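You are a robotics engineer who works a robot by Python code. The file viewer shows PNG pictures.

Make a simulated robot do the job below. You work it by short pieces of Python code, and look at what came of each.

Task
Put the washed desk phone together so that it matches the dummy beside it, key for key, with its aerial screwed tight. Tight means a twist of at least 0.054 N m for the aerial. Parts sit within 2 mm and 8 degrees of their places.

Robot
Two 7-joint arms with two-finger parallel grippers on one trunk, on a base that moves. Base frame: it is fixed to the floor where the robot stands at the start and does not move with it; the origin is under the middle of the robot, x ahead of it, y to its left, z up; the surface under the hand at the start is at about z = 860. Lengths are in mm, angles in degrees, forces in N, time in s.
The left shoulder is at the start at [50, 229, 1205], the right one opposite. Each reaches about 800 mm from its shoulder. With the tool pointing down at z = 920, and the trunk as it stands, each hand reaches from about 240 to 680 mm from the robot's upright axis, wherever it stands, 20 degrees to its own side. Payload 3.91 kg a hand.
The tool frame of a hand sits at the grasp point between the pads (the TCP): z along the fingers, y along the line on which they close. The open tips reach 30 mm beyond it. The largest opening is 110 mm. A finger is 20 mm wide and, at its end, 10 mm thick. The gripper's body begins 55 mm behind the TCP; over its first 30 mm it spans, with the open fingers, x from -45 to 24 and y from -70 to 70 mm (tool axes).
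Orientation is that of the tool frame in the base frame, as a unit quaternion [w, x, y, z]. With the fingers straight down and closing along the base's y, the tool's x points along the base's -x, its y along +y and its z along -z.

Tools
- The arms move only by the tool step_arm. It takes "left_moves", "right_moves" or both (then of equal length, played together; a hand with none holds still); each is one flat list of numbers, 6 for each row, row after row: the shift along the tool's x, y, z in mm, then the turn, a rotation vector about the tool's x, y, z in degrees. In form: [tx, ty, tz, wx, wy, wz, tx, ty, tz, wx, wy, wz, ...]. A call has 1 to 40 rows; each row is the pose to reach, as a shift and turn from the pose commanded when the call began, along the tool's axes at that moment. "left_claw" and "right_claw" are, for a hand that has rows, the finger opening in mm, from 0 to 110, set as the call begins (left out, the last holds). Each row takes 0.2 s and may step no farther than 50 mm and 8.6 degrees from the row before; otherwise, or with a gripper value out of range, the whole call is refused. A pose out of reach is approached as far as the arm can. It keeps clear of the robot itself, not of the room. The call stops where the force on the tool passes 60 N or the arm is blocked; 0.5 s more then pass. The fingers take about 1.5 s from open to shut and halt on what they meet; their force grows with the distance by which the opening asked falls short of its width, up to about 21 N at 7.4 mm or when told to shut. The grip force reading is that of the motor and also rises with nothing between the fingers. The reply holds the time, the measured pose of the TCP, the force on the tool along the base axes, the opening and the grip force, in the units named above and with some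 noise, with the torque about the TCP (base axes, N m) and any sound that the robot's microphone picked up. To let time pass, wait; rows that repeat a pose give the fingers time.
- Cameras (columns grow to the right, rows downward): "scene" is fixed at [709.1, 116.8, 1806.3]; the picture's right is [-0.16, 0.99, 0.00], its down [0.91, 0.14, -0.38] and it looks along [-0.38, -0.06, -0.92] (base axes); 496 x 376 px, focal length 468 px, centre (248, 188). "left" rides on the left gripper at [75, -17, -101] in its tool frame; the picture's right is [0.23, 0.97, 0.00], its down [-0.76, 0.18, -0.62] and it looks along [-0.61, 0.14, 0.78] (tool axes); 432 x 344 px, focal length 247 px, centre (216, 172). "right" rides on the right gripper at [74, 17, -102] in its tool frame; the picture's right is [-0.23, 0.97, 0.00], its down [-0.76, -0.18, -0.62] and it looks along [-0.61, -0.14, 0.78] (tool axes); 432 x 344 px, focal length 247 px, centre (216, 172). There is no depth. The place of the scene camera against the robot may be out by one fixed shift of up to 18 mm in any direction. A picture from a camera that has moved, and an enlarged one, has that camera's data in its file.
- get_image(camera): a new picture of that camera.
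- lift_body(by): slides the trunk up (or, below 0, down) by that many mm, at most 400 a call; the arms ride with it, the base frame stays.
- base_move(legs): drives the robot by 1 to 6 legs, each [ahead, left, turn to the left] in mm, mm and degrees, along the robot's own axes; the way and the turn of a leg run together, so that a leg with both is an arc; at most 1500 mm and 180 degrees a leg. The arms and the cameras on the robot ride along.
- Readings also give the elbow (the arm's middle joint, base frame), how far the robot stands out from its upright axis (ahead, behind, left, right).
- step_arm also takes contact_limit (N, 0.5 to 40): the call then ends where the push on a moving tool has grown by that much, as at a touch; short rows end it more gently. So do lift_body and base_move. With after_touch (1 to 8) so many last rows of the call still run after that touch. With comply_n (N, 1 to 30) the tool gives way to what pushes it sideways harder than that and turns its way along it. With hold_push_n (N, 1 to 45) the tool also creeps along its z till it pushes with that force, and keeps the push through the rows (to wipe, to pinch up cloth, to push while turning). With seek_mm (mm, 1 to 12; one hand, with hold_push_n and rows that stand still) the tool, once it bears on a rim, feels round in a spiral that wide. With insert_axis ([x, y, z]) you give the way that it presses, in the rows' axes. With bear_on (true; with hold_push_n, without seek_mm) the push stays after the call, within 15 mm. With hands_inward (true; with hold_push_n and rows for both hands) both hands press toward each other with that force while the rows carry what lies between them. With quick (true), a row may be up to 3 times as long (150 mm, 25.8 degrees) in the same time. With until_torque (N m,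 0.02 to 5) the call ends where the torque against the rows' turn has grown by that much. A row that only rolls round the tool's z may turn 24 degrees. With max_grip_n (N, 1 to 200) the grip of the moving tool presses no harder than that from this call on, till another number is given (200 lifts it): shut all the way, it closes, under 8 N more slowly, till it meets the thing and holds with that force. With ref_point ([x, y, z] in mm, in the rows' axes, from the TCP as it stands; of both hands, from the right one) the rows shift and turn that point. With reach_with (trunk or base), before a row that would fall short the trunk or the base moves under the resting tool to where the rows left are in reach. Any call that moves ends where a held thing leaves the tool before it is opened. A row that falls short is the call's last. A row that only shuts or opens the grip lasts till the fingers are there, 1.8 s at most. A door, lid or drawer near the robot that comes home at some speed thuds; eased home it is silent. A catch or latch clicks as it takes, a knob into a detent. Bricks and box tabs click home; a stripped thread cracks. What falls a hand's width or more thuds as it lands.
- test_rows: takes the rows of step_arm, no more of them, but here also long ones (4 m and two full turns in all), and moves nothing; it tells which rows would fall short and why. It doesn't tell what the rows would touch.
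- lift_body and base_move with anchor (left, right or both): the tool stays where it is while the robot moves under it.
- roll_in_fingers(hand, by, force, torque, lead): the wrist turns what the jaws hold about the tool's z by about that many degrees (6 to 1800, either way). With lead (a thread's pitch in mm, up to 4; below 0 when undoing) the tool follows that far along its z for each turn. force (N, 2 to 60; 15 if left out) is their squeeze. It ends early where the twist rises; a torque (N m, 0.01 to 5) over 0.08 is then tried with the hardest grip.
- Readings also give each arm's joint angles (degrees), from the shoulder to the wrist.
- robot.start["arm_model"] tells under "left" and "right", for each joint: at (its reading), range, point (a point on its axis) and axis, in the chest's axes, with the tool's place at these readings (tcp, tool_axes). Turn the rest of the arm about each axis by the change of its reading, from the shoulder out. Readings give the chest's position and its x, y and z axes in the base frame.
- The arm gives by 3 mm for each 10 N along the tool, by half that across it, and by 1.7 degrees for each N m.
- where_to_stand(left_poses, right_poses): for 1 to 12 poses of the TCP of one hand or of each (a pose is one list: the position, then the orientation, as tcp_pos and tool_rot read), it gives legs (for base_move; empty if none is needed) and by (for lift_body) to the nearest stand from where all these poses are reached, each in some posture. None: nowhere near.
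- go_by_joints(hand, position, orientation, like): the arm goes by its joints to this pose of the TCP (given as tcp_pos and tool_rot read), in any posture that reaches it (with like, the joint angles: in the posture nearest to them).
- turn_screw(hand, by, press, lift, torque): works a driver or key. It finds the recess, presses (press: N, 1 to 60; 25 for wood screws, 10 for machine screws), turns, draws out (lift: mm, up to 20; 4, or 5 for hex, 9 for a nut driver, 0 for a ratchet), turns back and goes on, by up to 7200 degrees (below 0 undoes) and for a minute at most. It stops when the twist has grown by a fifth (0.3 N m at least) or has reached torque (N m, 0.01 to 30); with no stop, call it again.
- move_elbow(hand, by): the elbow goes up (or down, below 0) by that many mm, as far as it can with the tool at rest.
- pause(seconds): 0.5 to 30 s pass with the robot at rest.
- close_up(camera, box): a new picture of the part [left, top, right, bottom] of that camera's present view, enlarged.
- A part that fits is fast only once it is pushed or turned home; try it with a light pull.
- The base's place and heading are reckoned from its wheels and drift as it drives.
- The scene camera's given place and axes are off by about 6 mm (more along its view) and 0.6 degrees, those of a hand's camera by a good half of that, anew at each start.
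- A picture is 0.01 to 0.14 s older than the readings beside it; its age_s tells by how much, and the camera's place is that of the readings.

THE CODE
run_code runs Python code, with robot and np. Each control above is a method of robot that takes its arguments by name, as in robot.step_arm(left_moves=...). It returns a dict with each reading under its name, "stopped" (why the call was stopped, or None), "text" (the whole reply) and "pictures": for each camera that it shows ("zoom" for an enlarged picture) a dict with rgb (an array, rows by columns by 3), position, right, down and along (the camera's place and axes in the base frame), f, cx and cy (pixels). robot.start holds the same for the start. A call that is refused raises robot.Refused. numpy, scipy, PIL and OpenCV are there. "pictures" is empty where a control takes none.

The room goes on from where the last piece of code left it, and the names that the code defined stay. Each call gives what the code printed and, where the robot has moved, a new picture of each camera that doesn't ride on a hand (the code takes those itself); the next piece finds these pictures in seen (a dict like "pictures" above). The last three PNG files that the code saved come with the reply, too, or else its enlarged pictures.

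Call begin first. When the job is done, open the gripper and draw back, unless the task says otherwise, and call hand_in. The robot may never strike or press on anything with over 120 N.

Request:
begin()

```text
The code runs in /workdir/runs/start0.
t: 0.0
left_tcp_pos: [384.2, 163.2, 1129.8]
left_tool_rot: [0.0, -0.001, 1.0, 0.0]
left_contact_force: [-0.8, -0.1, 1.0]
left_ft_torque: [-0.01, -0.02, 0.01]
left_gripper_width: 109.9
left_gripper_force: 0.0
left_joint angles: [103.3, 45.8, -83.3, 115.7, 105.6, -100.3, 72.0]
left_elbow: [274.1, 435.5, 1262.0]
right_tcp_pos: [402.4, -105.4, 1134.5]
right_tool_rot: [0.0, 0.0, 1.0, 0.001]
right_contact_force: [0.0, -0.1, 0.5]
right_ft_torque: [0.02, 0.03, 0.01]
right_gripper_width: 110.0
right_gripper_force: 0.0
right_joint angles: [99.7, 33.7, -79.3, 107.7, -77.1, 102.6, -103.7]
right_elbow: [313.6, -387.3, 1251.2]
trunk travel left (down, up): [-425.0, 78.0]
robot x, y, heading: [0.2, 2.2, 0.0]
stands out: [448.0, 295.0, 499.0, 446.0]
chest position: [0.8, -0.9, 1205.4]
chest axes: [[1.0, 0.0, 0.0], [0.0, 1.0, 0.0], [0.0, 0.0, 1.0]]
at 0 s; pictures: scene
```

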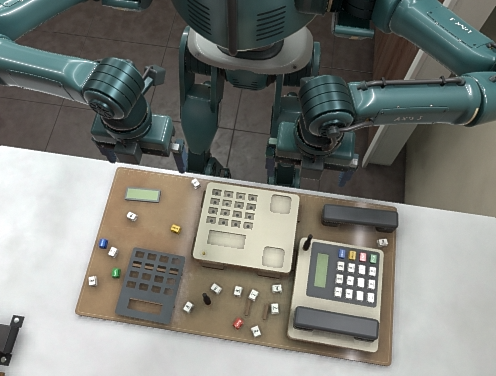

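```python
from PIL import Image
import json
def save(p,name,scale=1):
    im=Image.fromarray(np.asarray(p['rgb']).astype(np.uint8))
    if scale!=1: im=im.resize((int(im.width*scale),int(im.height*scale)),Image.LANCZOS)
    im.save(name)
print(robot.start.keys())
print(robot.start['text'])
print(robot.start['arm_model'])
r=robot.close_up(camera='scene',box=[70,160,240,340]); print(r['text']); z=r['pictures']['zoom']; print({k:v for k,v in z.items() if k!='rgb'}, z['rgb'].shape); save(z,'a.png')
r=robot.close_up(camera='scene',box=[180,170,310,350]); save(r['pictures']['zoom'],'b.png')
r=robot.close_up(camera='scene',box=[275,190,410,370]); save(r['pictures']['zoom'],'c.png')
```

```text
dict_keys(['stopped', 'text', 't', 'left_tcp_pos', 'left_tool_rot', 'left_contact_force', 'left_ft_torque', 'left_gripper_width', 'left_gripper_force', 'left_joint angles', 'left_elbow', 'right_tcp_pos', 'right_tool_rot', 'right_contact_force', 'right_ft_torque', 'right_gripper_width', 'right_gripper_force', 'right_joint angles', 'right_elbow', 'trunk travel left (down, up)', 'robot x, y, heading', 'stands out', 'chest position', 'chest axes', 'pictures', 'arm_model'])
t: 0.0
left_tcp_pos: [384.2, 163.2, 1129.8]
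left_tool_rot: [0.0, -0.001, 1.0, 0.0]
left_contact_force: [-0.8, -0.1, 1.0]
left_ft_torque: [-0.01, -0.02, 0.01]
left_gripper_width: 109.9
left_gripper_force: 0.0
left_joint angles: [103.3, 45.8, -83.3, 115.7, 105.6, -100.3, 72.0]
left_elbow: [274.1, 435.5, 1262.0]
right_tcp_pos: [402.4, -105.4, 1134.5]
right_tool_rot: [0.0, 0.0, 1.0, 0.001]
right_contact_force: [0.0, -0.1, 0.5]
right_ft_torque: [0.02, 0.03, 0.01]
right_gripper_width: 110.0
right_gripper_force: 0.0
right_joint angles: [99.7, 33.7, -79.3, 107.7, -77.1, 102.6, -103.7]
right_elbow: [313.6, -387.3, 1251.2]
trunk travel left (down, up): [-425.0, 78.0]
robot x, y, heading: [0.2, 2.2, 0.0]
stands out: [448.0, 295.0, 499.0, 446.0]
chest position: [0.8, -0.9, 1205.4]
chest axes: [[1.0, 0.0, 0.0], [0.0, 1.0, 0.0], [0.0, 0.0, 1.0]]
{'left': {'at': [103.31, 45.77, -83.31, 115.71, 105.63, -100.32, 72.01], 'range': [[-66.0, 170.0], [-23.0, 147.0], [-147.0, 147.0], [2.0, 144.0], [-164.0, 164.0], [-115.0, 115.0], [-172.0, 172.0]], 'point': [[50.0, 164.6, 0.0], [50.0, 229.0, 0.0], [113.1, 295.6, 14.9], [273.8, 437.3, 55.3], [321.1, 354.4, 77.9], [383.3, 163.6, 114.6], [383.3, 163.6, 59.6]], 'axis': [[0.0, -1.0, 0.0], [-0.2303, 0.0, 0.9731], [-0.6788, -0.7165, -0.1606], [0.3099, -0.0812, -0.9473], [-0.3052, 0.9351, -0.18], [-0.9506, -0.3103, 0.0], [-0.0002, 0.0008, 1.0]], 'slides': [False, False, False, False, False, False, False], 'tcp': [383.4, 163.5, -75.4], 'tool_axes': [[-1.0, -0.0016, -0.0002], [-0.0016, 1.0, -0.0008], [0.0002, -0.0008, -1.0]]}, 'right': {'at': [99.73, 33.67, -79.29, 107.66, -77.13, 102.63, -103.7], 'range': [[-66.0, 170.0], [-23.0, 147.0], [-147.0, 147.0], [2.0, 144.0], [-164.0, 164.0], [-115.0, 115.0], [-172.0, 172.0]], 'point': [[50.0, -164.6, 0.0], [50.0, -229.0, 0.0], [126.3, -280.6, 13.1], [314.4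, -384.5, 49.1], [355.4, -299.2, 74.6], [402.9, -105.9, 119.4], [402.9, -105.8, 64.4]], 'axis': [[0.0, -1.0, 0.0], [0.169, 0.0, -0.9856], [0.8203, -0.5544, 0.1407], [-0.2677, -0.1547, 0.951], [0.2328, 0.9474, 0.2197], [-0.9711, 0.2386, -0.0002], [0.0004, 0.001, -1.0]], 'slides': [False, False, False, False, False, False, False], 'tcp': [403.0, -105.7, -70.6], 'tool_axes': [[-1.0, 0.0018, -0.0004], [0.0018, 1.0, 0.001], [0.0004, 0.001, -1.0]]}}
2.09 times; it has an f, cx and cy of its own
{'position': array([ 709.1,  116.8, 1806.3]), 'right': array([-0.1568,  0.9876,  0.    ]), 'down': array([ 0.9119,  0.1448, -0.384 ]), 'along': array([-0.3793, -0.0602, -0.9233]), 'f': 977.4, 'cx': 442.3, 'cy': 58.5, 'age_s': 0.026} (376, 496, 3)
at 0 s; pictures: a.png, b.png, c.png
```

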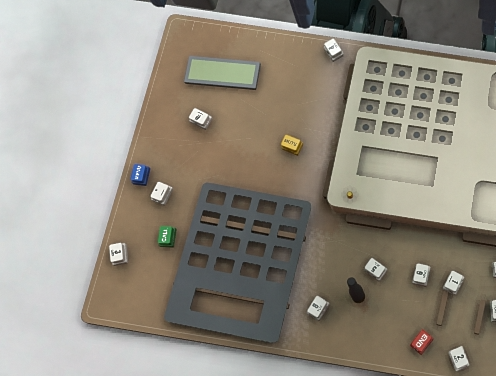

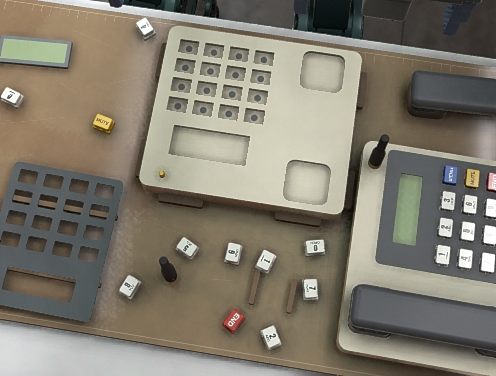

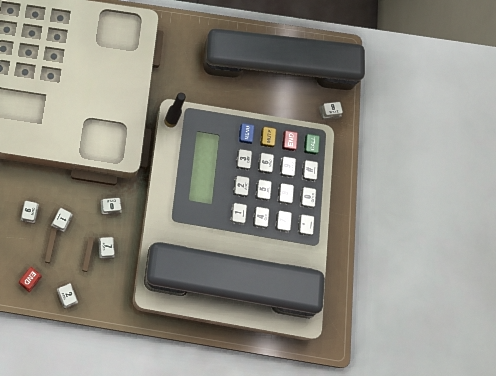

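```python
r=robot.get_image(camera='left'); p=r['pictures']['left']; print(r['text']); print({k:v for k,v in p.items() if k!='rgb'}); save(p,'a.png',2)
r=robot.get_image(camera='right'); p=r['pictures']['right']; print({k:v for k,v in p.items() if k!='rgb'}); save(p,'b.png',2)
r=robot.close_up(camera='scene',box=[300,235,390,315]); save(r['pictures']['zoom'],'c.png',2)
```

```text
taken
{'position': array([ 308.2,  145.4, 1229.9]), 'right': array([-0.2287,  0.9735, -0.0017]), 'down': array([0.7615, 0.1799, 0.6227]), 'along': array([ 0.6066,  0.1412, -0.7824]), 'f': 246.8, 'cx': 216.0, 'cy': 172.0, 'age_s': 0.019}
{'position': array([ 330.8,  -87.5, 1235.3]), 'right': array([ 2.292e-01,  9.734e-01, -5.000e-04]), 'down': array([ 0.7604, -0.1787,  0.6244]), 'along': array([ 0.6076, -0.1434, -0.7811]), 'f': 246.8, 'cx': 216.0, 'cy': 172.0, 'age_s': 0.026}
at 0 s; pictures: a.png, b.png, c.png
```

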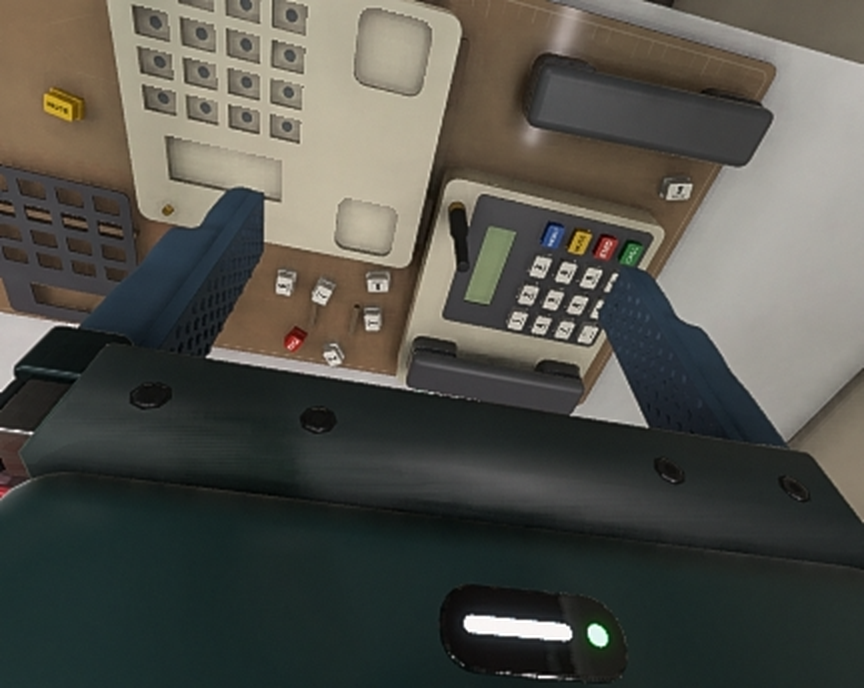

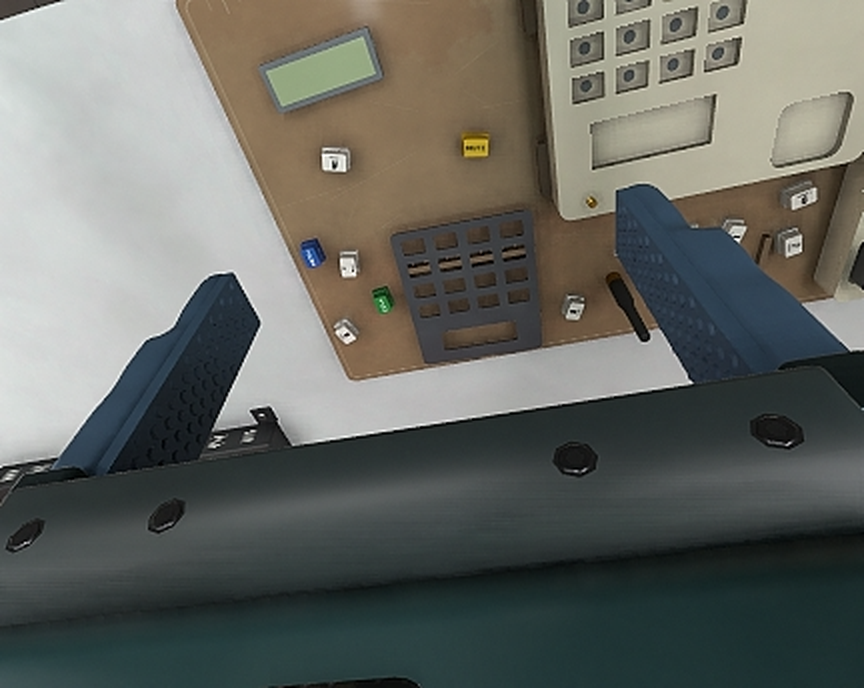

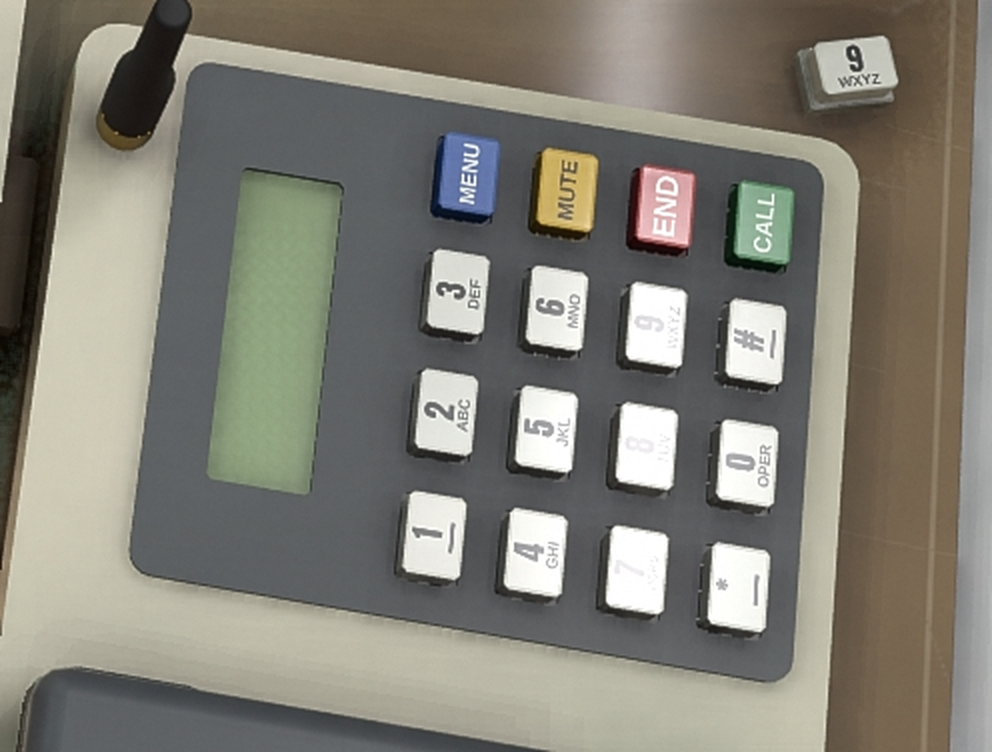

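```python
Z={}
def zoom(cam,box,name=None,scale=2):
    r=robot.close_up(camera=cam,box=list(box)); p=r['pictures']['zoom']
    if name: save(p,name,scale)
    return p
Z['ph']=zoom('scene',[190,182,280,250],'a.png')
Z['k1']=zoom('scene',[180,275,290,345],'b.png')
Z['k2']=zoom('scene',[80,225,190,320],'c.png')
```

```text
at 0 s; pictures: a.png, b.png, c.png
```

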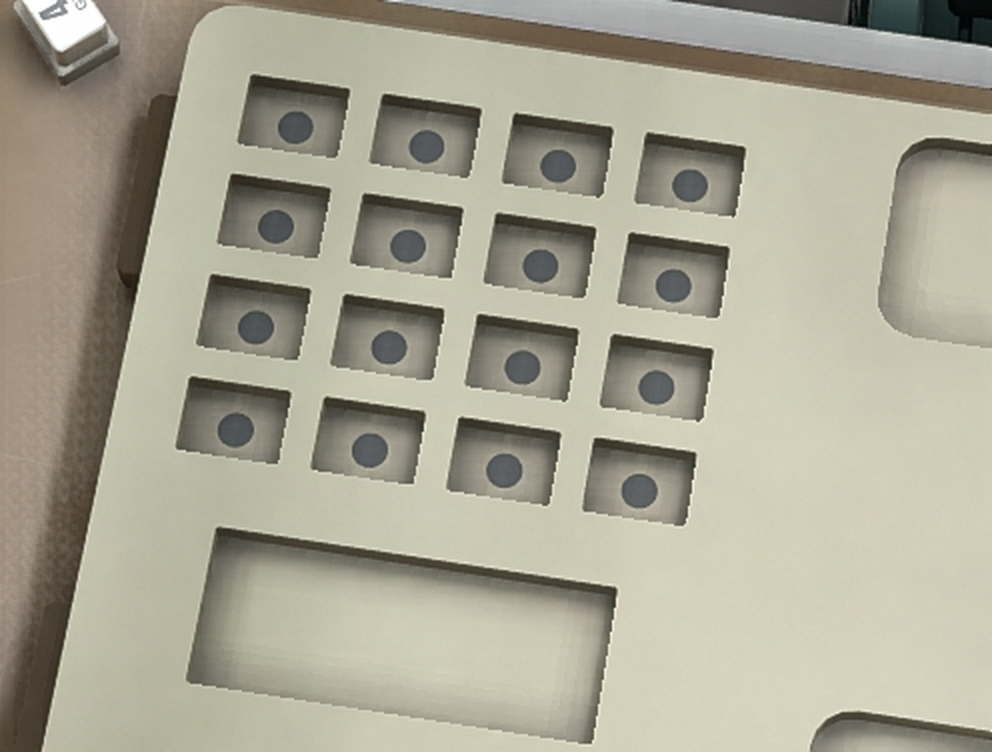

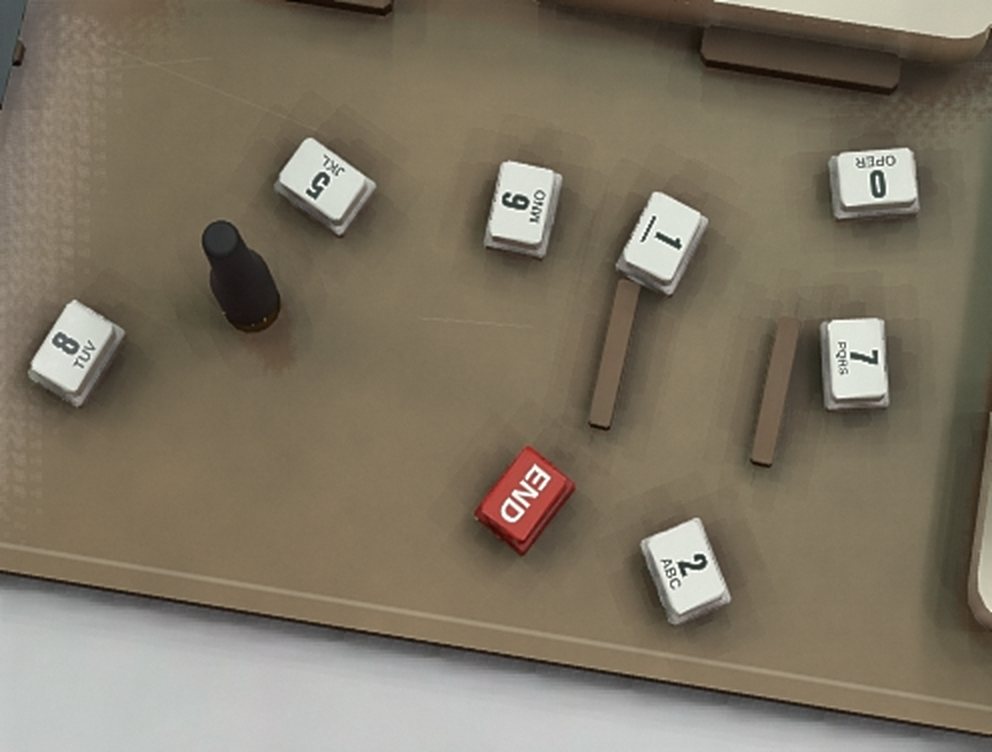

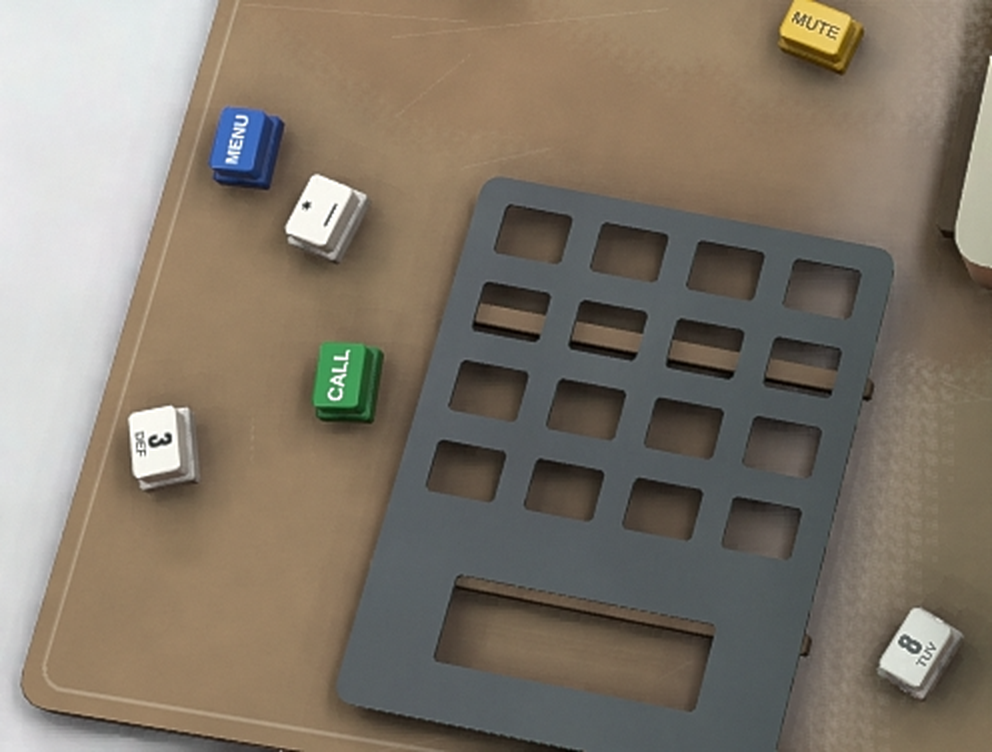

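```python
Z['k3']=zoom('scene',[110,170,210,245],'a.png')
Z['hs']=zoom('scene',[310,190,410,265],'b.png')
Z['ph2']=zoom('scene',[185,205,305,290],'c.png')
```

```text
at 0 s; pictures: a.png, b.png, c.png
```

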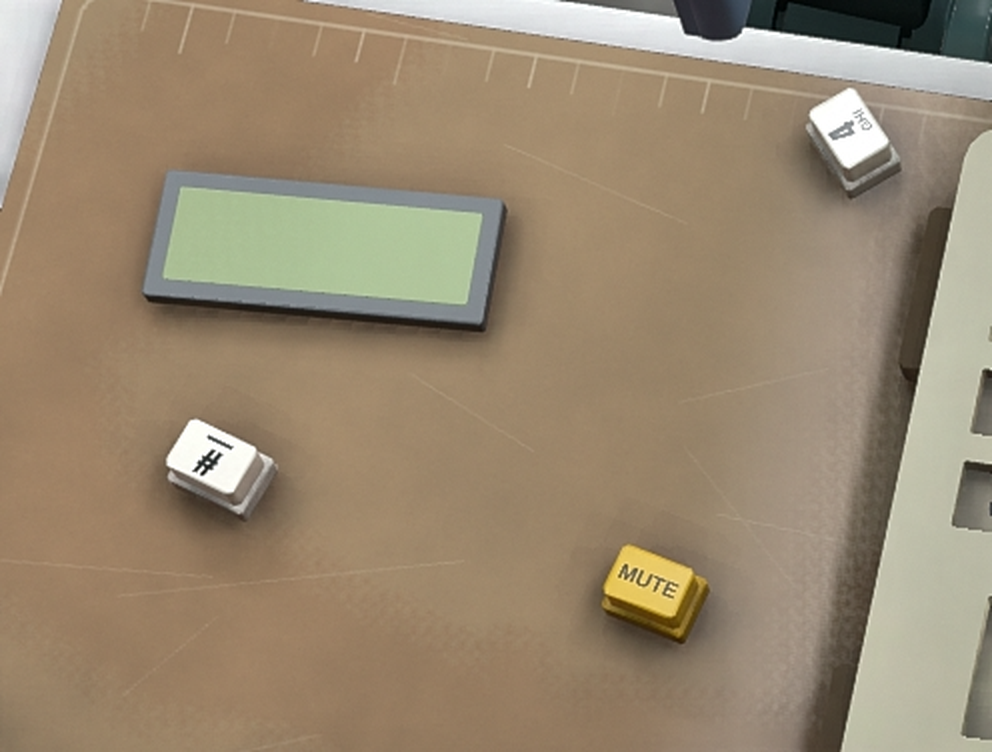

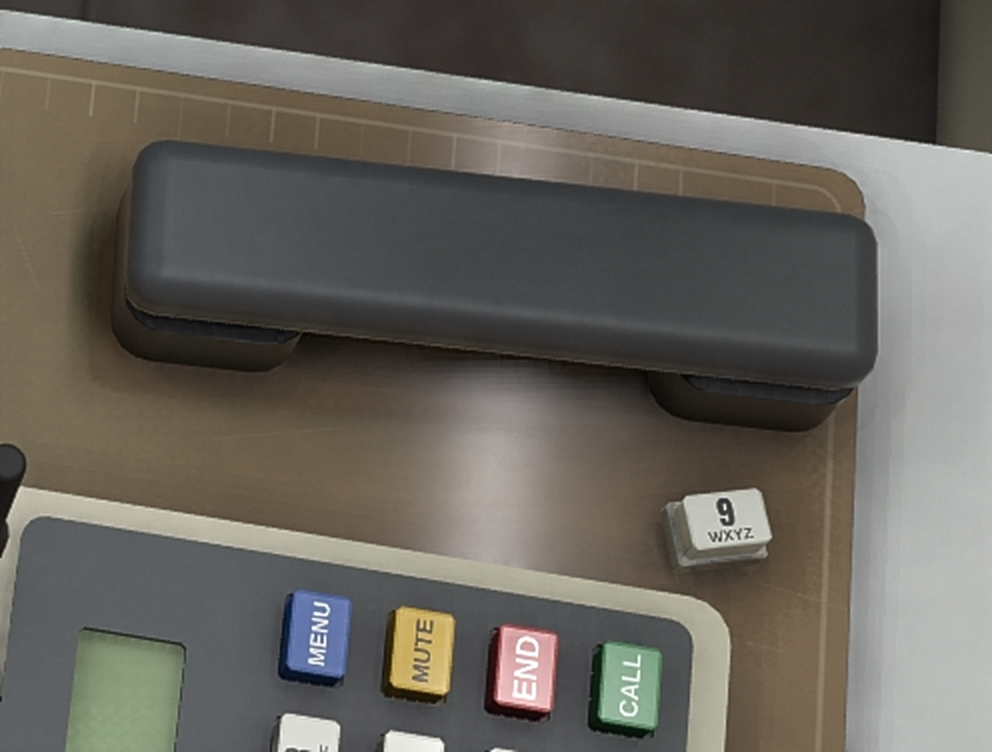

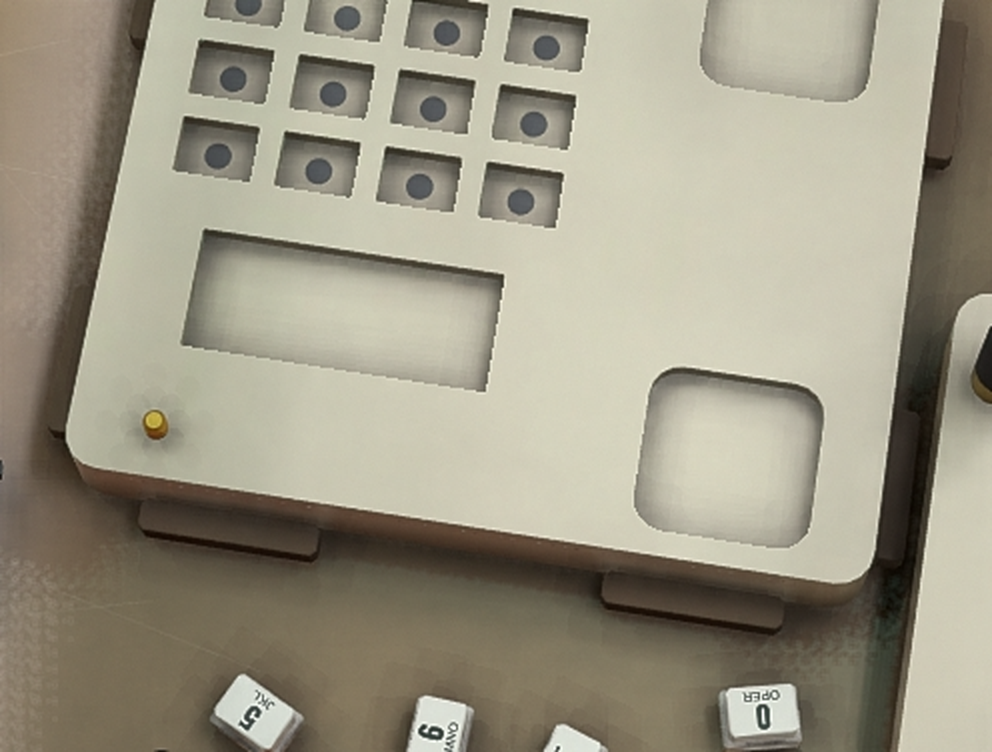

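```python
import cv2, time
from scipy.spatial.transform import Rotation as Rot
from scipy.optimize import least_squares
from PIL import ImageDraw
np.set_printoptions(precision=2,suppress=True,linewidth=160)
def q2R(q): return Rot.from_quat([q[1],q[2],q[3],q[0]]).as_matrix()
def R2q(R):
    q=Rot.from_matrix(R).as_quat(); return [float(q[3]),float(q[0]),float(q[1]),float(q[2])]
R0=np.diag([-1.,1.,-1.])
def Rz(a): return Rot.from_euler('z',a,degrees=True).as_matrix()
def Ryaw(a): return Rz(a)@R0
def ray(p,u,v):
    d=np.array(p['along'])+(u-p['cx'])/p['f']*np.array(p['right'])+(v-p['cy'])/p['f']*np.array(p['down'])
    return np.array(p['position'],float),d/np.linalg.norm(d)
def bp(p,u,v,z):
    o,d=ray(p,u,v); return o+d*(z-o[2])/d[2]
def proj(p,X):
    X=np.asarray(X,float)-np.array(p['position']); w=X@np.array(p['along'])
    return np.stack([p['cx']+p['f']*(X@np.array(p['right']))/w,p['cy']+p['f']*(X@np.array(p['down']))/w],-1)
def tri(obs):
    A=np.zeros((3,3));b=np.zeros(3)
    rs=[ray(*o) for o in obs]
    for o,d in rs:
        M=np.eye(3)-np.outer(d,d);A+=M;b+=M@o
    X=np.linalg.solve(A,b)
    return X,[float(np.linalg.norm(np.cross(X-o,d))) for o,d in rs]
pl=robot.get_image(camera='left'); pr=robot.get_image(camera='right'); print(pl.keys())
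pl=pl['pictures']['left']; pr=pr['pictures']['right']
# dot row1 col1 ; row1 col4
print(tri([(Z['ph'],639/2,490/2),(pl,287/2,127/2),(pr,721/2,53/2)]))
print(tri([(Z['ph'],235/2,429/2),(pl,163/2,98/2),(pr,587/2,86/2)]))
print('stud',tri([(Z['ph2'],155/2,420/2),(pl,167/2,210/2),(pr,591/2,202/2)]))
print('mute',tri([(Z['k3'],648/2,581/2),(pl,58/2,106/2),(pr,476/2,147/2)]))
print('mat corner',tri([(Z['k2'],28/2,702/2),(pr,352/2,378/2)]))
print('aerial top',tri([(Z['k1'],220/2,238/2),(pr,645/2,337/2)]))
print('dummy aerial top',tri([(Z['hs'],5/2,462/2),(pl,462/2,266/2)]))
for n,(k,u,v) in dict(k5=('k1',322,178),k6=('k1',522,204),k1=('k1',661,237),k0=('k1',875,176),k7=('k1',856,358),k8=('k1',73,347),END=('k1',524,494),k2=('k1',685,565),MENU=('k2',238,141),star=('k2',320,210),CALL=('k2',340,375),k3=('k2',153,442),MUTE=('k3',648,581),hash=('k3',212,456),k4=('k3',849,130),k9=('hs',726,518),disp=('k3',324,245)).items():
    print(n,bp(Z[k],u/2,v/2,872))
```

```text
dict_keys(['stopped', 'text', 'taken', 'pictures'])
(array([417.69,  71.87, 890.82]), [1.563646954862221, 1.6566563127811784, 1.0332671564801847])
(array([418.02,  -6.11, 888.32]), [1.630349013910912, 1.5716053229580906, 1.7376159750508193])
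stud (array([490.4 ,  -7.36, 898.99]), [2.503165085169728, 2.7253945329371567, 3.4574048736153795])
mute (array([442.36, -79.7 , 876.9 ]), [2.335037431423237, 1.9761875432425364, 2.973383869852785])
mat corner (array([ 638.77, -238.62,  869.2 ]), [4.040690547682662, 4.040690547682712])
aerial top (array([577.82,  14.12, 953.55]), [2.316391077045469, 2.316391077045495])
dummy aerial top (array([444.55, 193.25, 975.79]), [1.7323545395571767, 1.732354539557305])
k5 [547.88  26.29 872.  ]
k6 [546.57  70.73 872.  ]
k1 [548.87 101.99 872.  ]
k0 [528.34 146.51 872.  ]
k7 [567.89 147.68 872.  ]
k8 [592.2  -20.38 872.  ]
END [607.28  81.32 872.  ]
k2 [616.31 117.56 872.  ]
MENU [ 493.24 -221.42  872.  ]
star [ 507.77 -195.42  872.  ]
CALL [ 548.68 -178.94  872.  ]
k3 [ 572.62 -221.05  872.  ]
MUTE [438.79 -79.77 872.  ]
hash [ 426.12 -177.4   872.  ]
k4 [330.82 -58.57 872.  ]
k9 [400.33 350.3  872.  ]
disp [ 375.28 -165.57  872.  ]
at 0 s; pictures: none, as the robot has not moved
```

```python
LAST={}
def upd(r):
    if 'right_tcp_pos' in r or 'left_tcp_pos' in r: LAST.update({k:v for k,v in r.items() if k not in('pictures',)})
    return r
def pose(h): return np.array(LAST[h+'_tcp_pos'],float), q2R(LAST[h+'_tool_rot'])
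def yawof(R): 
    M=R@R0.T; return np.degrees(np.arctan2(M[1,0],M[0,0]))
def tilt(R): return np.degrees(np.array([R[0,2],R[1,2]]))
def st(h):
    p,R=pose(h)
    print(h,'t',LAST['t'],'p',p,'yaw %.2f'%yawof(R),'tilt',tilt(R),'F',LAST[h+'_contact_force'],'T',LAST[h+'_ft_torque'],'w',LAST[h+'_gripper_width'],LAST[h+'_gripper_force'],'stop',LAST['stopped'])
for i in range(4):
    r=upd(robot.pause(seconds=0.5)); print(r['right_tcp_pos'],r['right_tool_rot'],r['left_tcp_pos'],r['left_tool_rot'],r['right_contact_force'],r['robot x, y, heading'],r['chest position'])
print(r['text'])
```

```text
[402.4, -105.4, 1134.5] [0.0, 0.0, 1.0, 0.001] [384.2, 163.2, 1129.9] [0.0, -0.001, 1.0, -0.001] [-0.2, -0.1, -1.0] [0.2, 2.2, 0.0] [0.8, -0.9, 1205.4]
[402.4, -105.4, 1134.5] [0.0, 0.0, 1.0, 0.001] [384.2, 163.2, 1129.9] [0.0, -0.001, 1.0, 0.0] [0.2, 0.5, -0.1] [0.2, 2.2, 0.0] [0.8, -0.9, 1205.4]
[402.4, -105.4, 1134.5] [0.0, 0.0, 1.0, 0.001] [384.2, 163.2, 1129.9] [0.0, -0.001, 1.0, 0.0] [0.3, -0.7, -0.2] [0.2, 2.2, 0.0] [0.8, -0.9, 1205.4]
[402.4, -105.4, 1134.5] [0.0, 0.0, 1.0, 0.001] [384.2, 163.2, 1129.9] [0.0, -0.001, 1.0, 0.0] [-0.9, -0.1, 0.5] [0.2, 2.2, 0.0] [0.8, -0.9, 1205.4]
t: 2.0
left_tcp_pos: [384.2, 163.2, 1129.9]
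left_tool_rot: [0.0, -0.001, 1.0, 0.0]
left_contact_force: [0.1, -0.6, -0.1]
left_mean force: [0.19, 0.07, -0.1]
left_ft_torque: [-0.01, 0.02, 0.04]
left_gripper_width: 109.9
left_gripper_force: 0.1
left_joint angles: [103.3, 45.8, -83.3, 115.7, 105.6, -100.3, 72.0]
left_elbow: [274.1, 435.5, 1262.0]
right_tcp_pos: [402.4, -105.4, 1134.5]
right_tool_rot: [0.0, 0.0, 1.0, 0.001]
right_contact_force: [-0.9, -0.1, 0.5]
right_mean force: [-0.04, -0.12, -0.07]
right_ft_torque: [0.01, 0.01, -0.01]
right_gripper_width: 110.0
right_gripper_force: 0.1
right_joint angles: [99.7, 33.7, -79.3, 107.7, -77.1, 102.6, -103.7]
right_elbow: [313.6, -387.3, 1251.2]
trunk travel left (down, up): [-425.0, 78.0]
robot x, y, heading: [0.2, 2.2, 0.0]
stands out: [448.0, 295.0, 499.0, 446.0]
chest position: [0.8, -0.9, 1205.4]
chest axes: [[1.0, 0.0, 0.0], [0.0, 1.0, 0.0], [0.0, 0.0, 1.0]]
at 2 s; pictures: scene
```

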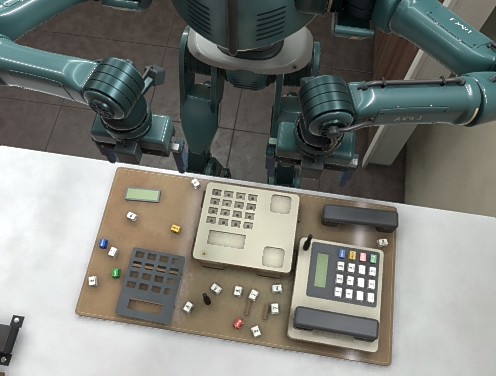

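```python
def rows_to(h,wps,step=30,astep=8,start=None):
    p0,Rr=pose(h) if start is None else start
    rows=[];pp,Rp=p0,Rr
    for wp in wps:
        p,R=wp[0],wp[1]; s=wp[2] if len(wp)>2 else step
        p=np.array(p,float)
        rv=Rot.from_matrix(Rp.T@R).as_rotvec()
        n=int(max(1,np.ceil(np.linalg.norm(p-pp)/s),np.ceil(np.degrees(np.linalg.norm(rv))/astep)))
        for i in range(1,n+1):
            pi=pp+(p-pp)*i/n; Ri=Rp@Rot.from_rotvec(rv*i/n).as_matrix()
            rows.append((pi,Ri))
        pp,Rp=p,R
    return rows
def flat(h,rows):
    p0,Rr=pose(h); out=[]
    for pi,Ri in rows:
        out+=list(Rr.T@(pi-p0))+list(Rot.from_matrix(Rr.T@Ri).as_rotvec(degrees=True))
    return [float(x) for x in out]
def go(h,wps,claw=None,step=30,astep=8,hold=0,**kw):
    rows=rows_to(h,wps,step,astep); rows+= [rows[-1]]*hold
    r=None
    while rows:
        # chunks: at most 40 rows and under 170 deg
        p0,Rr=pose(h); n=0
        while n<min(40,len(rows)) and Rot.from_matrix(Rr.T@rows[n][1]).magnitude()<np.radians(170): n+=1
        a={h+'_moves':flat(h,rows[:n])}
        if claw is not None: a[h+'_claw']=float(claw)
        r=upd(robot.step_arm(**a,**kw)); rows=rows[n:]; claw=None
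        if r['stopped']: print('STOPPED',r['stopped']); break
    return r
def test(h,wps):
    rows=[(np.array(w[0],float),w[1]) for w in wps]
    return robot.test_rows(**{h+'_moves':flat(h,rows)})['text']
r=go('left',[([330,380,1130],Ryaw(0))]); st('left'); print(r['text']); print(r['pictures'].keys())
for P in [[616,117,895],[568,148,895],[572,-221,895],[331,-58,895],[360,72,925],[400,350,895]]:
    print(P,test('right',[([P[0],P[1],1000],Ryaw(0)),(P,Ryaw(0))]))
```

```text
left t 4.2 p [ 330.2  381.9 1129.6] yaw 0.11 tilt [ 0.   -0.11] F [0.0, -0.4, 0.3] T [0.0, -0.01, -0.01] w 109.9 0.0 stop None
t: 4.2
left_tcp_pos: [330.2, 381.9, 1129.6]
left_tool_rot: [0.0, -0.001, 1.0, -0.001]
left_contact_force: [0.0, -0.4, 0.3]
left_ft_torque: [0.0, -0.01, -0.01]
left_gripper_width: 109.9
left_gripper_force: 0.0
left_joint angles: [100.3, 85.4, -77.4, 120.2, 102.8, -109.1, 37.1]
left_elbow: [92.6, 535.9, 1214.5]
right_tcp_pos: [402.6, -105.6, 1134.4]
right_tool_rot: [0.0, 0.0, 1.0, 0.001]
right_contact_force: [-0.2, 1.1, 0.4]
right_ft_torque: [0.02, 0.02, 0.02]
right_gripper_width: 110.0
right_gripper_force: 0.1
right_joint angles: [99.7, 33.7, -79.3, 107.7, -77.1, 102.6, -103.7]
right_elbow: [313.6, -387.3, 1251.2]
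left joints allow a turn about the tool's z of: [210.0, -130.0]
trunk travel left (down, up): [-425.0, 78.0]
robot x, y, heading: [0.2, 2.2, 0.0]
stands out: [448.0, 295.0, 598.0, 447.0]
chest position: [1.0, -1.1, 1205.4]
chest axes: [[1.0, 0.0, -0.0002], [0.0, 1.0, 0.0002], [0.0002, -0.0002, 1.0]]
dict_keys([])
[616, 117, 895] right hand would fall short: row 1, 2 (row 1: joint 2 at its end (1 is at the shoulder); short by 64.0 mm and 0.0 degrees; no clear posture reaches the last pose from here; it does with the base 71.0 mm ahead and 71.0 to the left and the trunk moved by -150.0; with reach_with the robot looks for a place from which the rows are in reach)
[568, 148, 895] right hand would fall short: row 1, 2 (row 1: joint 2 at its end (1 is at the shoulder); short by 42.0 mm and 0.0 degrees; no clear posture reaches the last pose from here; it does with the base 71.0 mm ahead and 71.0 to the left; it does with the tool turned by [21.0, -21.0, 0.0] degrees about the base axes; with reach_with the robot looks for a place from which the rows are in reach)
[572, -221, 895] every row is in reach
[331, -58, 895] every row is in reach
[360, 72, 925] every row is in reach
[400, 350, 895] right hand would fall short: row 1, 2 (row 1: joint 2 at its end (1 is at the shoulder); short by 153.0 mm and 0.0 degrees; no clear posture reaches the last pose from here; it does with the base 141.0 mm ahead and 141.0 to the left; with reach_with the robot looks for a place from which the rows are in reach)
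at 4 s; pictures: scene
```

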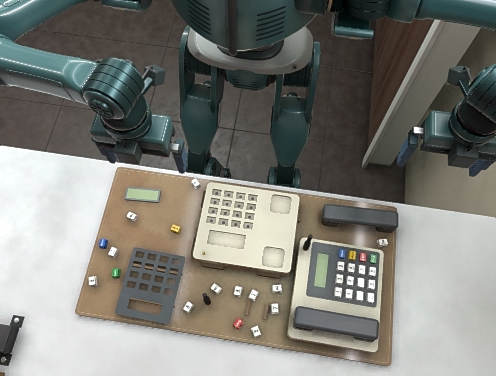

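```python
def snap(h,name=None,scale=2,box=None):
    if box is None: p=robot.get_image(camera=h)['pictures'][h]
    else: p=robot.close_up(camera=h,box=[float(b) for b in box])['pictures']['zoom']
    p=dict(p); p['h']=h
    if h!='scene': p['tp'],p['tR']=pose(h)
    if name: save(p,name,scale)
    return p
r=go('right',[([420,0,1020],Ryaw(0))],claw=0,hold=3); st('right'); print(r['text'])
r=upd(robot.pause(seconds=0.5)); st('right')
p=snap('right','a.png'); print({k:v for k,v in p.items() if k!='rgb'})
print(p['tR'].T@(p['position']-p['tp']),p['tR'].T@p['along'])
p2=snap('right','b.png',box=[160,60,280,160]); print({k:v for k,v in p2.items() if k!='rgb'},p2['rgb'].shape)
```

```text
right t 6.0 p [ 421.    -0.6 1018.7] yaw 0.00 tilt [0.   0.23] F [-0.4, -0.5, 0.4] T [0.0, 0.02, 0.03] w 0.0 17.1 stop None
t: 6.0
left_tcp_pos: [330.2, 381.6, 1129.6]
left_tool_rot: [0.0, -0.001, 1.0, 0.0]
left_contact_force: [0.1, -0.6, 0.4]
left_mean force: [-0.08, -0.06, -0.18]
left_ft_torque: [0.03, 0.01, 0.0]
left_gripper_width: 109.9
left_gripper_force: 0.0
left_joint angles: [100.3, 85.3, -77.4, 120.2, 102.8, -109.1, 37.3]
left_elbow: [92.6, 535.9, 1214.5]
right_tcp_pos: [421.0, -0.6, 1018.7]
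right_tool_rot: [0.0, 0.0, 1.0, 0.002]
right_contact_force: [-0.4, -0.5, 0.4]
right_mean force: [0.2, 0.22, -0.56]
right_ft_torque: [0.0, 0.02, 0.03]
right_gripper_width: 0.0
right_gripper_force: 17.1
right_joint angles: [89.0, 15.8, -88.2, 96.8, -90.7, 91.4, -98.9]
right_elbow: [355.2, -296.4, 1199.8]
right joints allow a turn about the tool's z of: [270.0, -70.0]
trunk travel left (down, up): [-425.0, 78.0]
robot x, y, heading: [0.2, 2.2, 0.0]
stands out: [466.0, 295.0, 599.0, 346.0]
chest position: [0.8, -0.9, 1205.4]
chest axes: [[1.0, 0.0, 0.0], [0.0, 1.0, 0.0], [0.0, 0.0, 1.0]]
right t 6.5 p [ 421.    -0.7 1018.9] yaw 0.00 tilt [0.   0.23] F [-0.4, 0.5, 0.5] T [0.0, -0.01, 0.0] w 0.0 16.2 stop None
{'position': array([ 347. ,   16.8, 1121.1]), 'right': array([0.23, 0.97, 0.  ]), 'down': array([ 0.76, -0.18,  0.62]), 'along': array([ 0.61, -0.14, -0.78]), 'f': 246.8, 'cx': 216.0, 'cy': 172.0, 'age_s': 0.05, 'h': 'right', 'tp': array([ 421. ,   -0.7, 1018.9]), 'tR': array([[-1.,  0.,  0.],
       [ 0.,  1.,  0.],
       [ 0.,  0., -1.]])}
[  74.     17.91 -102.13] [-0.61 -0.14  0.78]
{'position': array([ 347. ,   16.8, 1121.1]), 'right': array([0.23, 0.97, 0.  ]), 'down': array([ 0.76, -0.18,  0.62]), 'along': array([ 0.61, -0.14, -0.78]), 'f': 849.1, 'cx': 202.2, 'cy': 385.3, 'age_s': 0.05, 'h': 'right', 'tp': array([ 421. ,   -0.7, 1018.9]), 'tR': array([[-1.,  0.,  0.],
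       [ 0.,  1.,  0.],
       [ 0.,  0., -1.]])} (344, 432, 3)
at 7 s; pictures: scene, a.png, b.png
```

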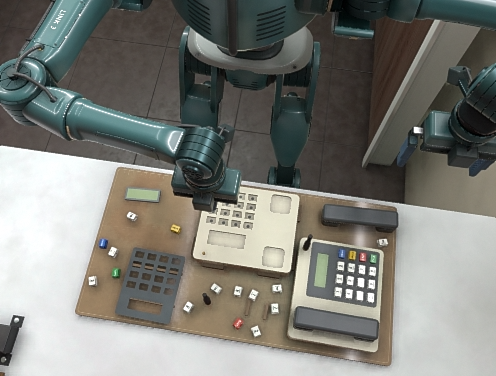

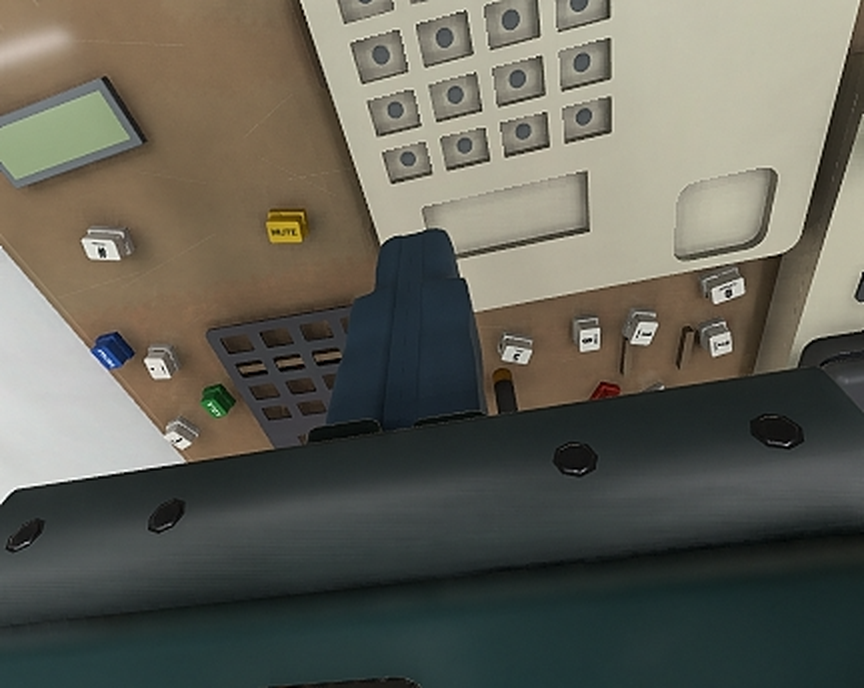

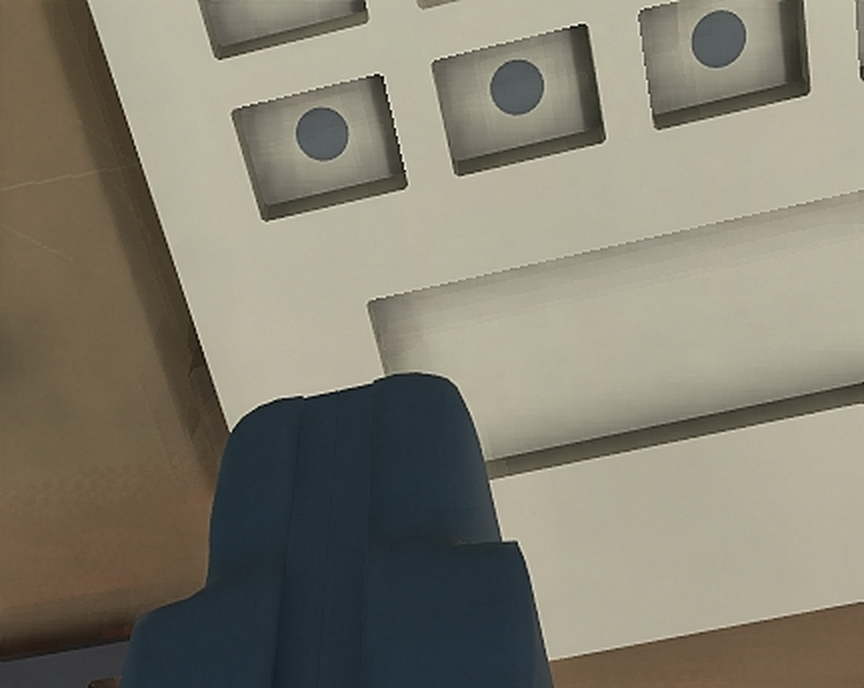

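```python
KC=np.array([386,33,888.])
def grid(g):
    x,y,z,a,px,py=g
    return np.array([np.array([x,y,z])+Rz(a)@np.array([(1.5-i)*px,(1.5-j)*py,0]) for i in range(4) for j in range(4)])
G0=[385,33,889,0,22,26]
def boxfor(p,X,m=12):
    uv=proj(p,X); l,t=uv.min(0)-m; r_,b=uv.max(0)+m
    return [max(0,l),max(0,t),min(432,r_),min(344,b)]
CAL={'right':[],'left':[]}
def calshot(h):
    upd(robot.pause(seconds=0.5))
    p=snap(h); z=snap(h,box=boxfor(p,grid(G0))); CAL[h].append(z); st(h); return z
for yaw,z,off in [(0,1020,-5),(0,965,15),(50,965,15),(50,1020,-5),(-50,1020,-5),(-50,965,15),(-110,965,15),(-110,1020,-5),(-175,1020,-5),(-175,965,15)]:
    P=KC+Rz(yaw)@np.array([off,0,0]); P[2]=z
    r=go('right',[(P,Ryaw(yaw))],claw=40)
    print('aim',P,yaw); calshot('right')
    if r['stopped']: break
def sheet(ps,name,cols=4,scale=1):
    ims=[np.asarray(p['rgb'] if isinstance(p,dict) else p).astype(np.uint8) for p in ps]
    H=max(i.shape[0] for i in ims);W=max(i.shape[1] for i in ims); n=len(ims); rws=(n+cols-1)//cols
    S=np.zeros((H*rws,W*min(cols,n),3),np.uint8)
    for k,i in enumerate(ims): S[(k//cols)*H:(k//cols)*H+i.shape[0],(k%cols)*W:(k%cols)*W+i.shape[1]]=i
    save({'rgb':S},name,scale)
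sheet(CAL['right'],'a.png')
```

```text
aim [ 381.   33. 1020.] 0
right t 7.8 p [ 380.6   33.7 1019.1] yaw -0.11 tilt [ 0.11 -0.34] F [-0.3, -0.3, -0.4] T [0.01, -0.01, 0.02] w 39.9 0.0 stop None
aim [401.  33. 965.] 0
right t 9.2 p [400.6  32.7 965.4] yaw -0.23 tilt [-0.11  0.11] F [0.2, -0.3, -0.3] T [0.0, -0.03, 0.01] w 39.9 0.0 stop None
aim [395.64  44.49 965.  ] 50
right t 11.4 p [395.5  46.1 966.1] yaw 50.16 tilt [-0.2   0.16] F [0.2, 0.2, 0.5] T [-0.04, -0.02, 0.0] w 39.9 0.2 stop None
aim [ 382.79   29.17 1020.  ] 50
right t 12.8 p [ 383.6   29.7 1020.6] yaw 50.16 tilt [ 0.3  -0.37] F [0.0, -0.1, 0.1] T [0.01, 0.01, 0.0] w 39.9 0.1 stop None
aim [ 382.79   36.83 1020.  ] -50
right t 16.2 p [ 382.7   35.7 1019.4] yaw -50.16 tilt [-0.06  0.15] F [0.7, 0.6, 0.1] T [-0.01, 0.0, 0.06] w 39.9 0.0 stop None
aim [395.64  21.51 965.  ] -50
right t 17.4 p [393.4  18.7 965.7] yaw -49.95 tilt [0.1  0.21] F [0.6, 0.1, -1.2] T [0.01, 0.01, 0.0] w 39.9 0.0 stop None
aim [380.87  18.9  965.  ] -110
right t 19.9 p [381.9  21.8 964.9] yaw -109.95 tilt [-0.06 -0.32] F [-0.6, -0.6, 1.2] T [-0.01, -0.02, 0.02] w 39.9 0.0 stop None
aim [ 387.71   37.7  1020.  ] -110
right t 21.2 p [ 388.9   38.3 1023.7] yaw -109.95 tilt [-0.13  0.19] F [0.2, 0.0, 0.6] T [0.0, -0.02, 0.01] w 39.9 0.0 stop None
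aim [ 390.98   33.44 1020.  ] -175
right t 23.8 p [ 390.7   31.2 1016.4] yaw -175.19 tilt [0. 0.] F [-0.6, 0.4, -0.4] T [0.02, -0.01, 0.03] w 39.9 0.0 stop None
aim [371.06  31.69 965.  ] -175
right t 25.1 p [370.9  31.1 964.3] yaw -175.07 tilt [0. 0.] F [-0.6, -0.5, 0.2] T [0.03, -0.01, 0.0] w 39.9 0.0 stop None
at 25 s; pictures: scene, a.png
```

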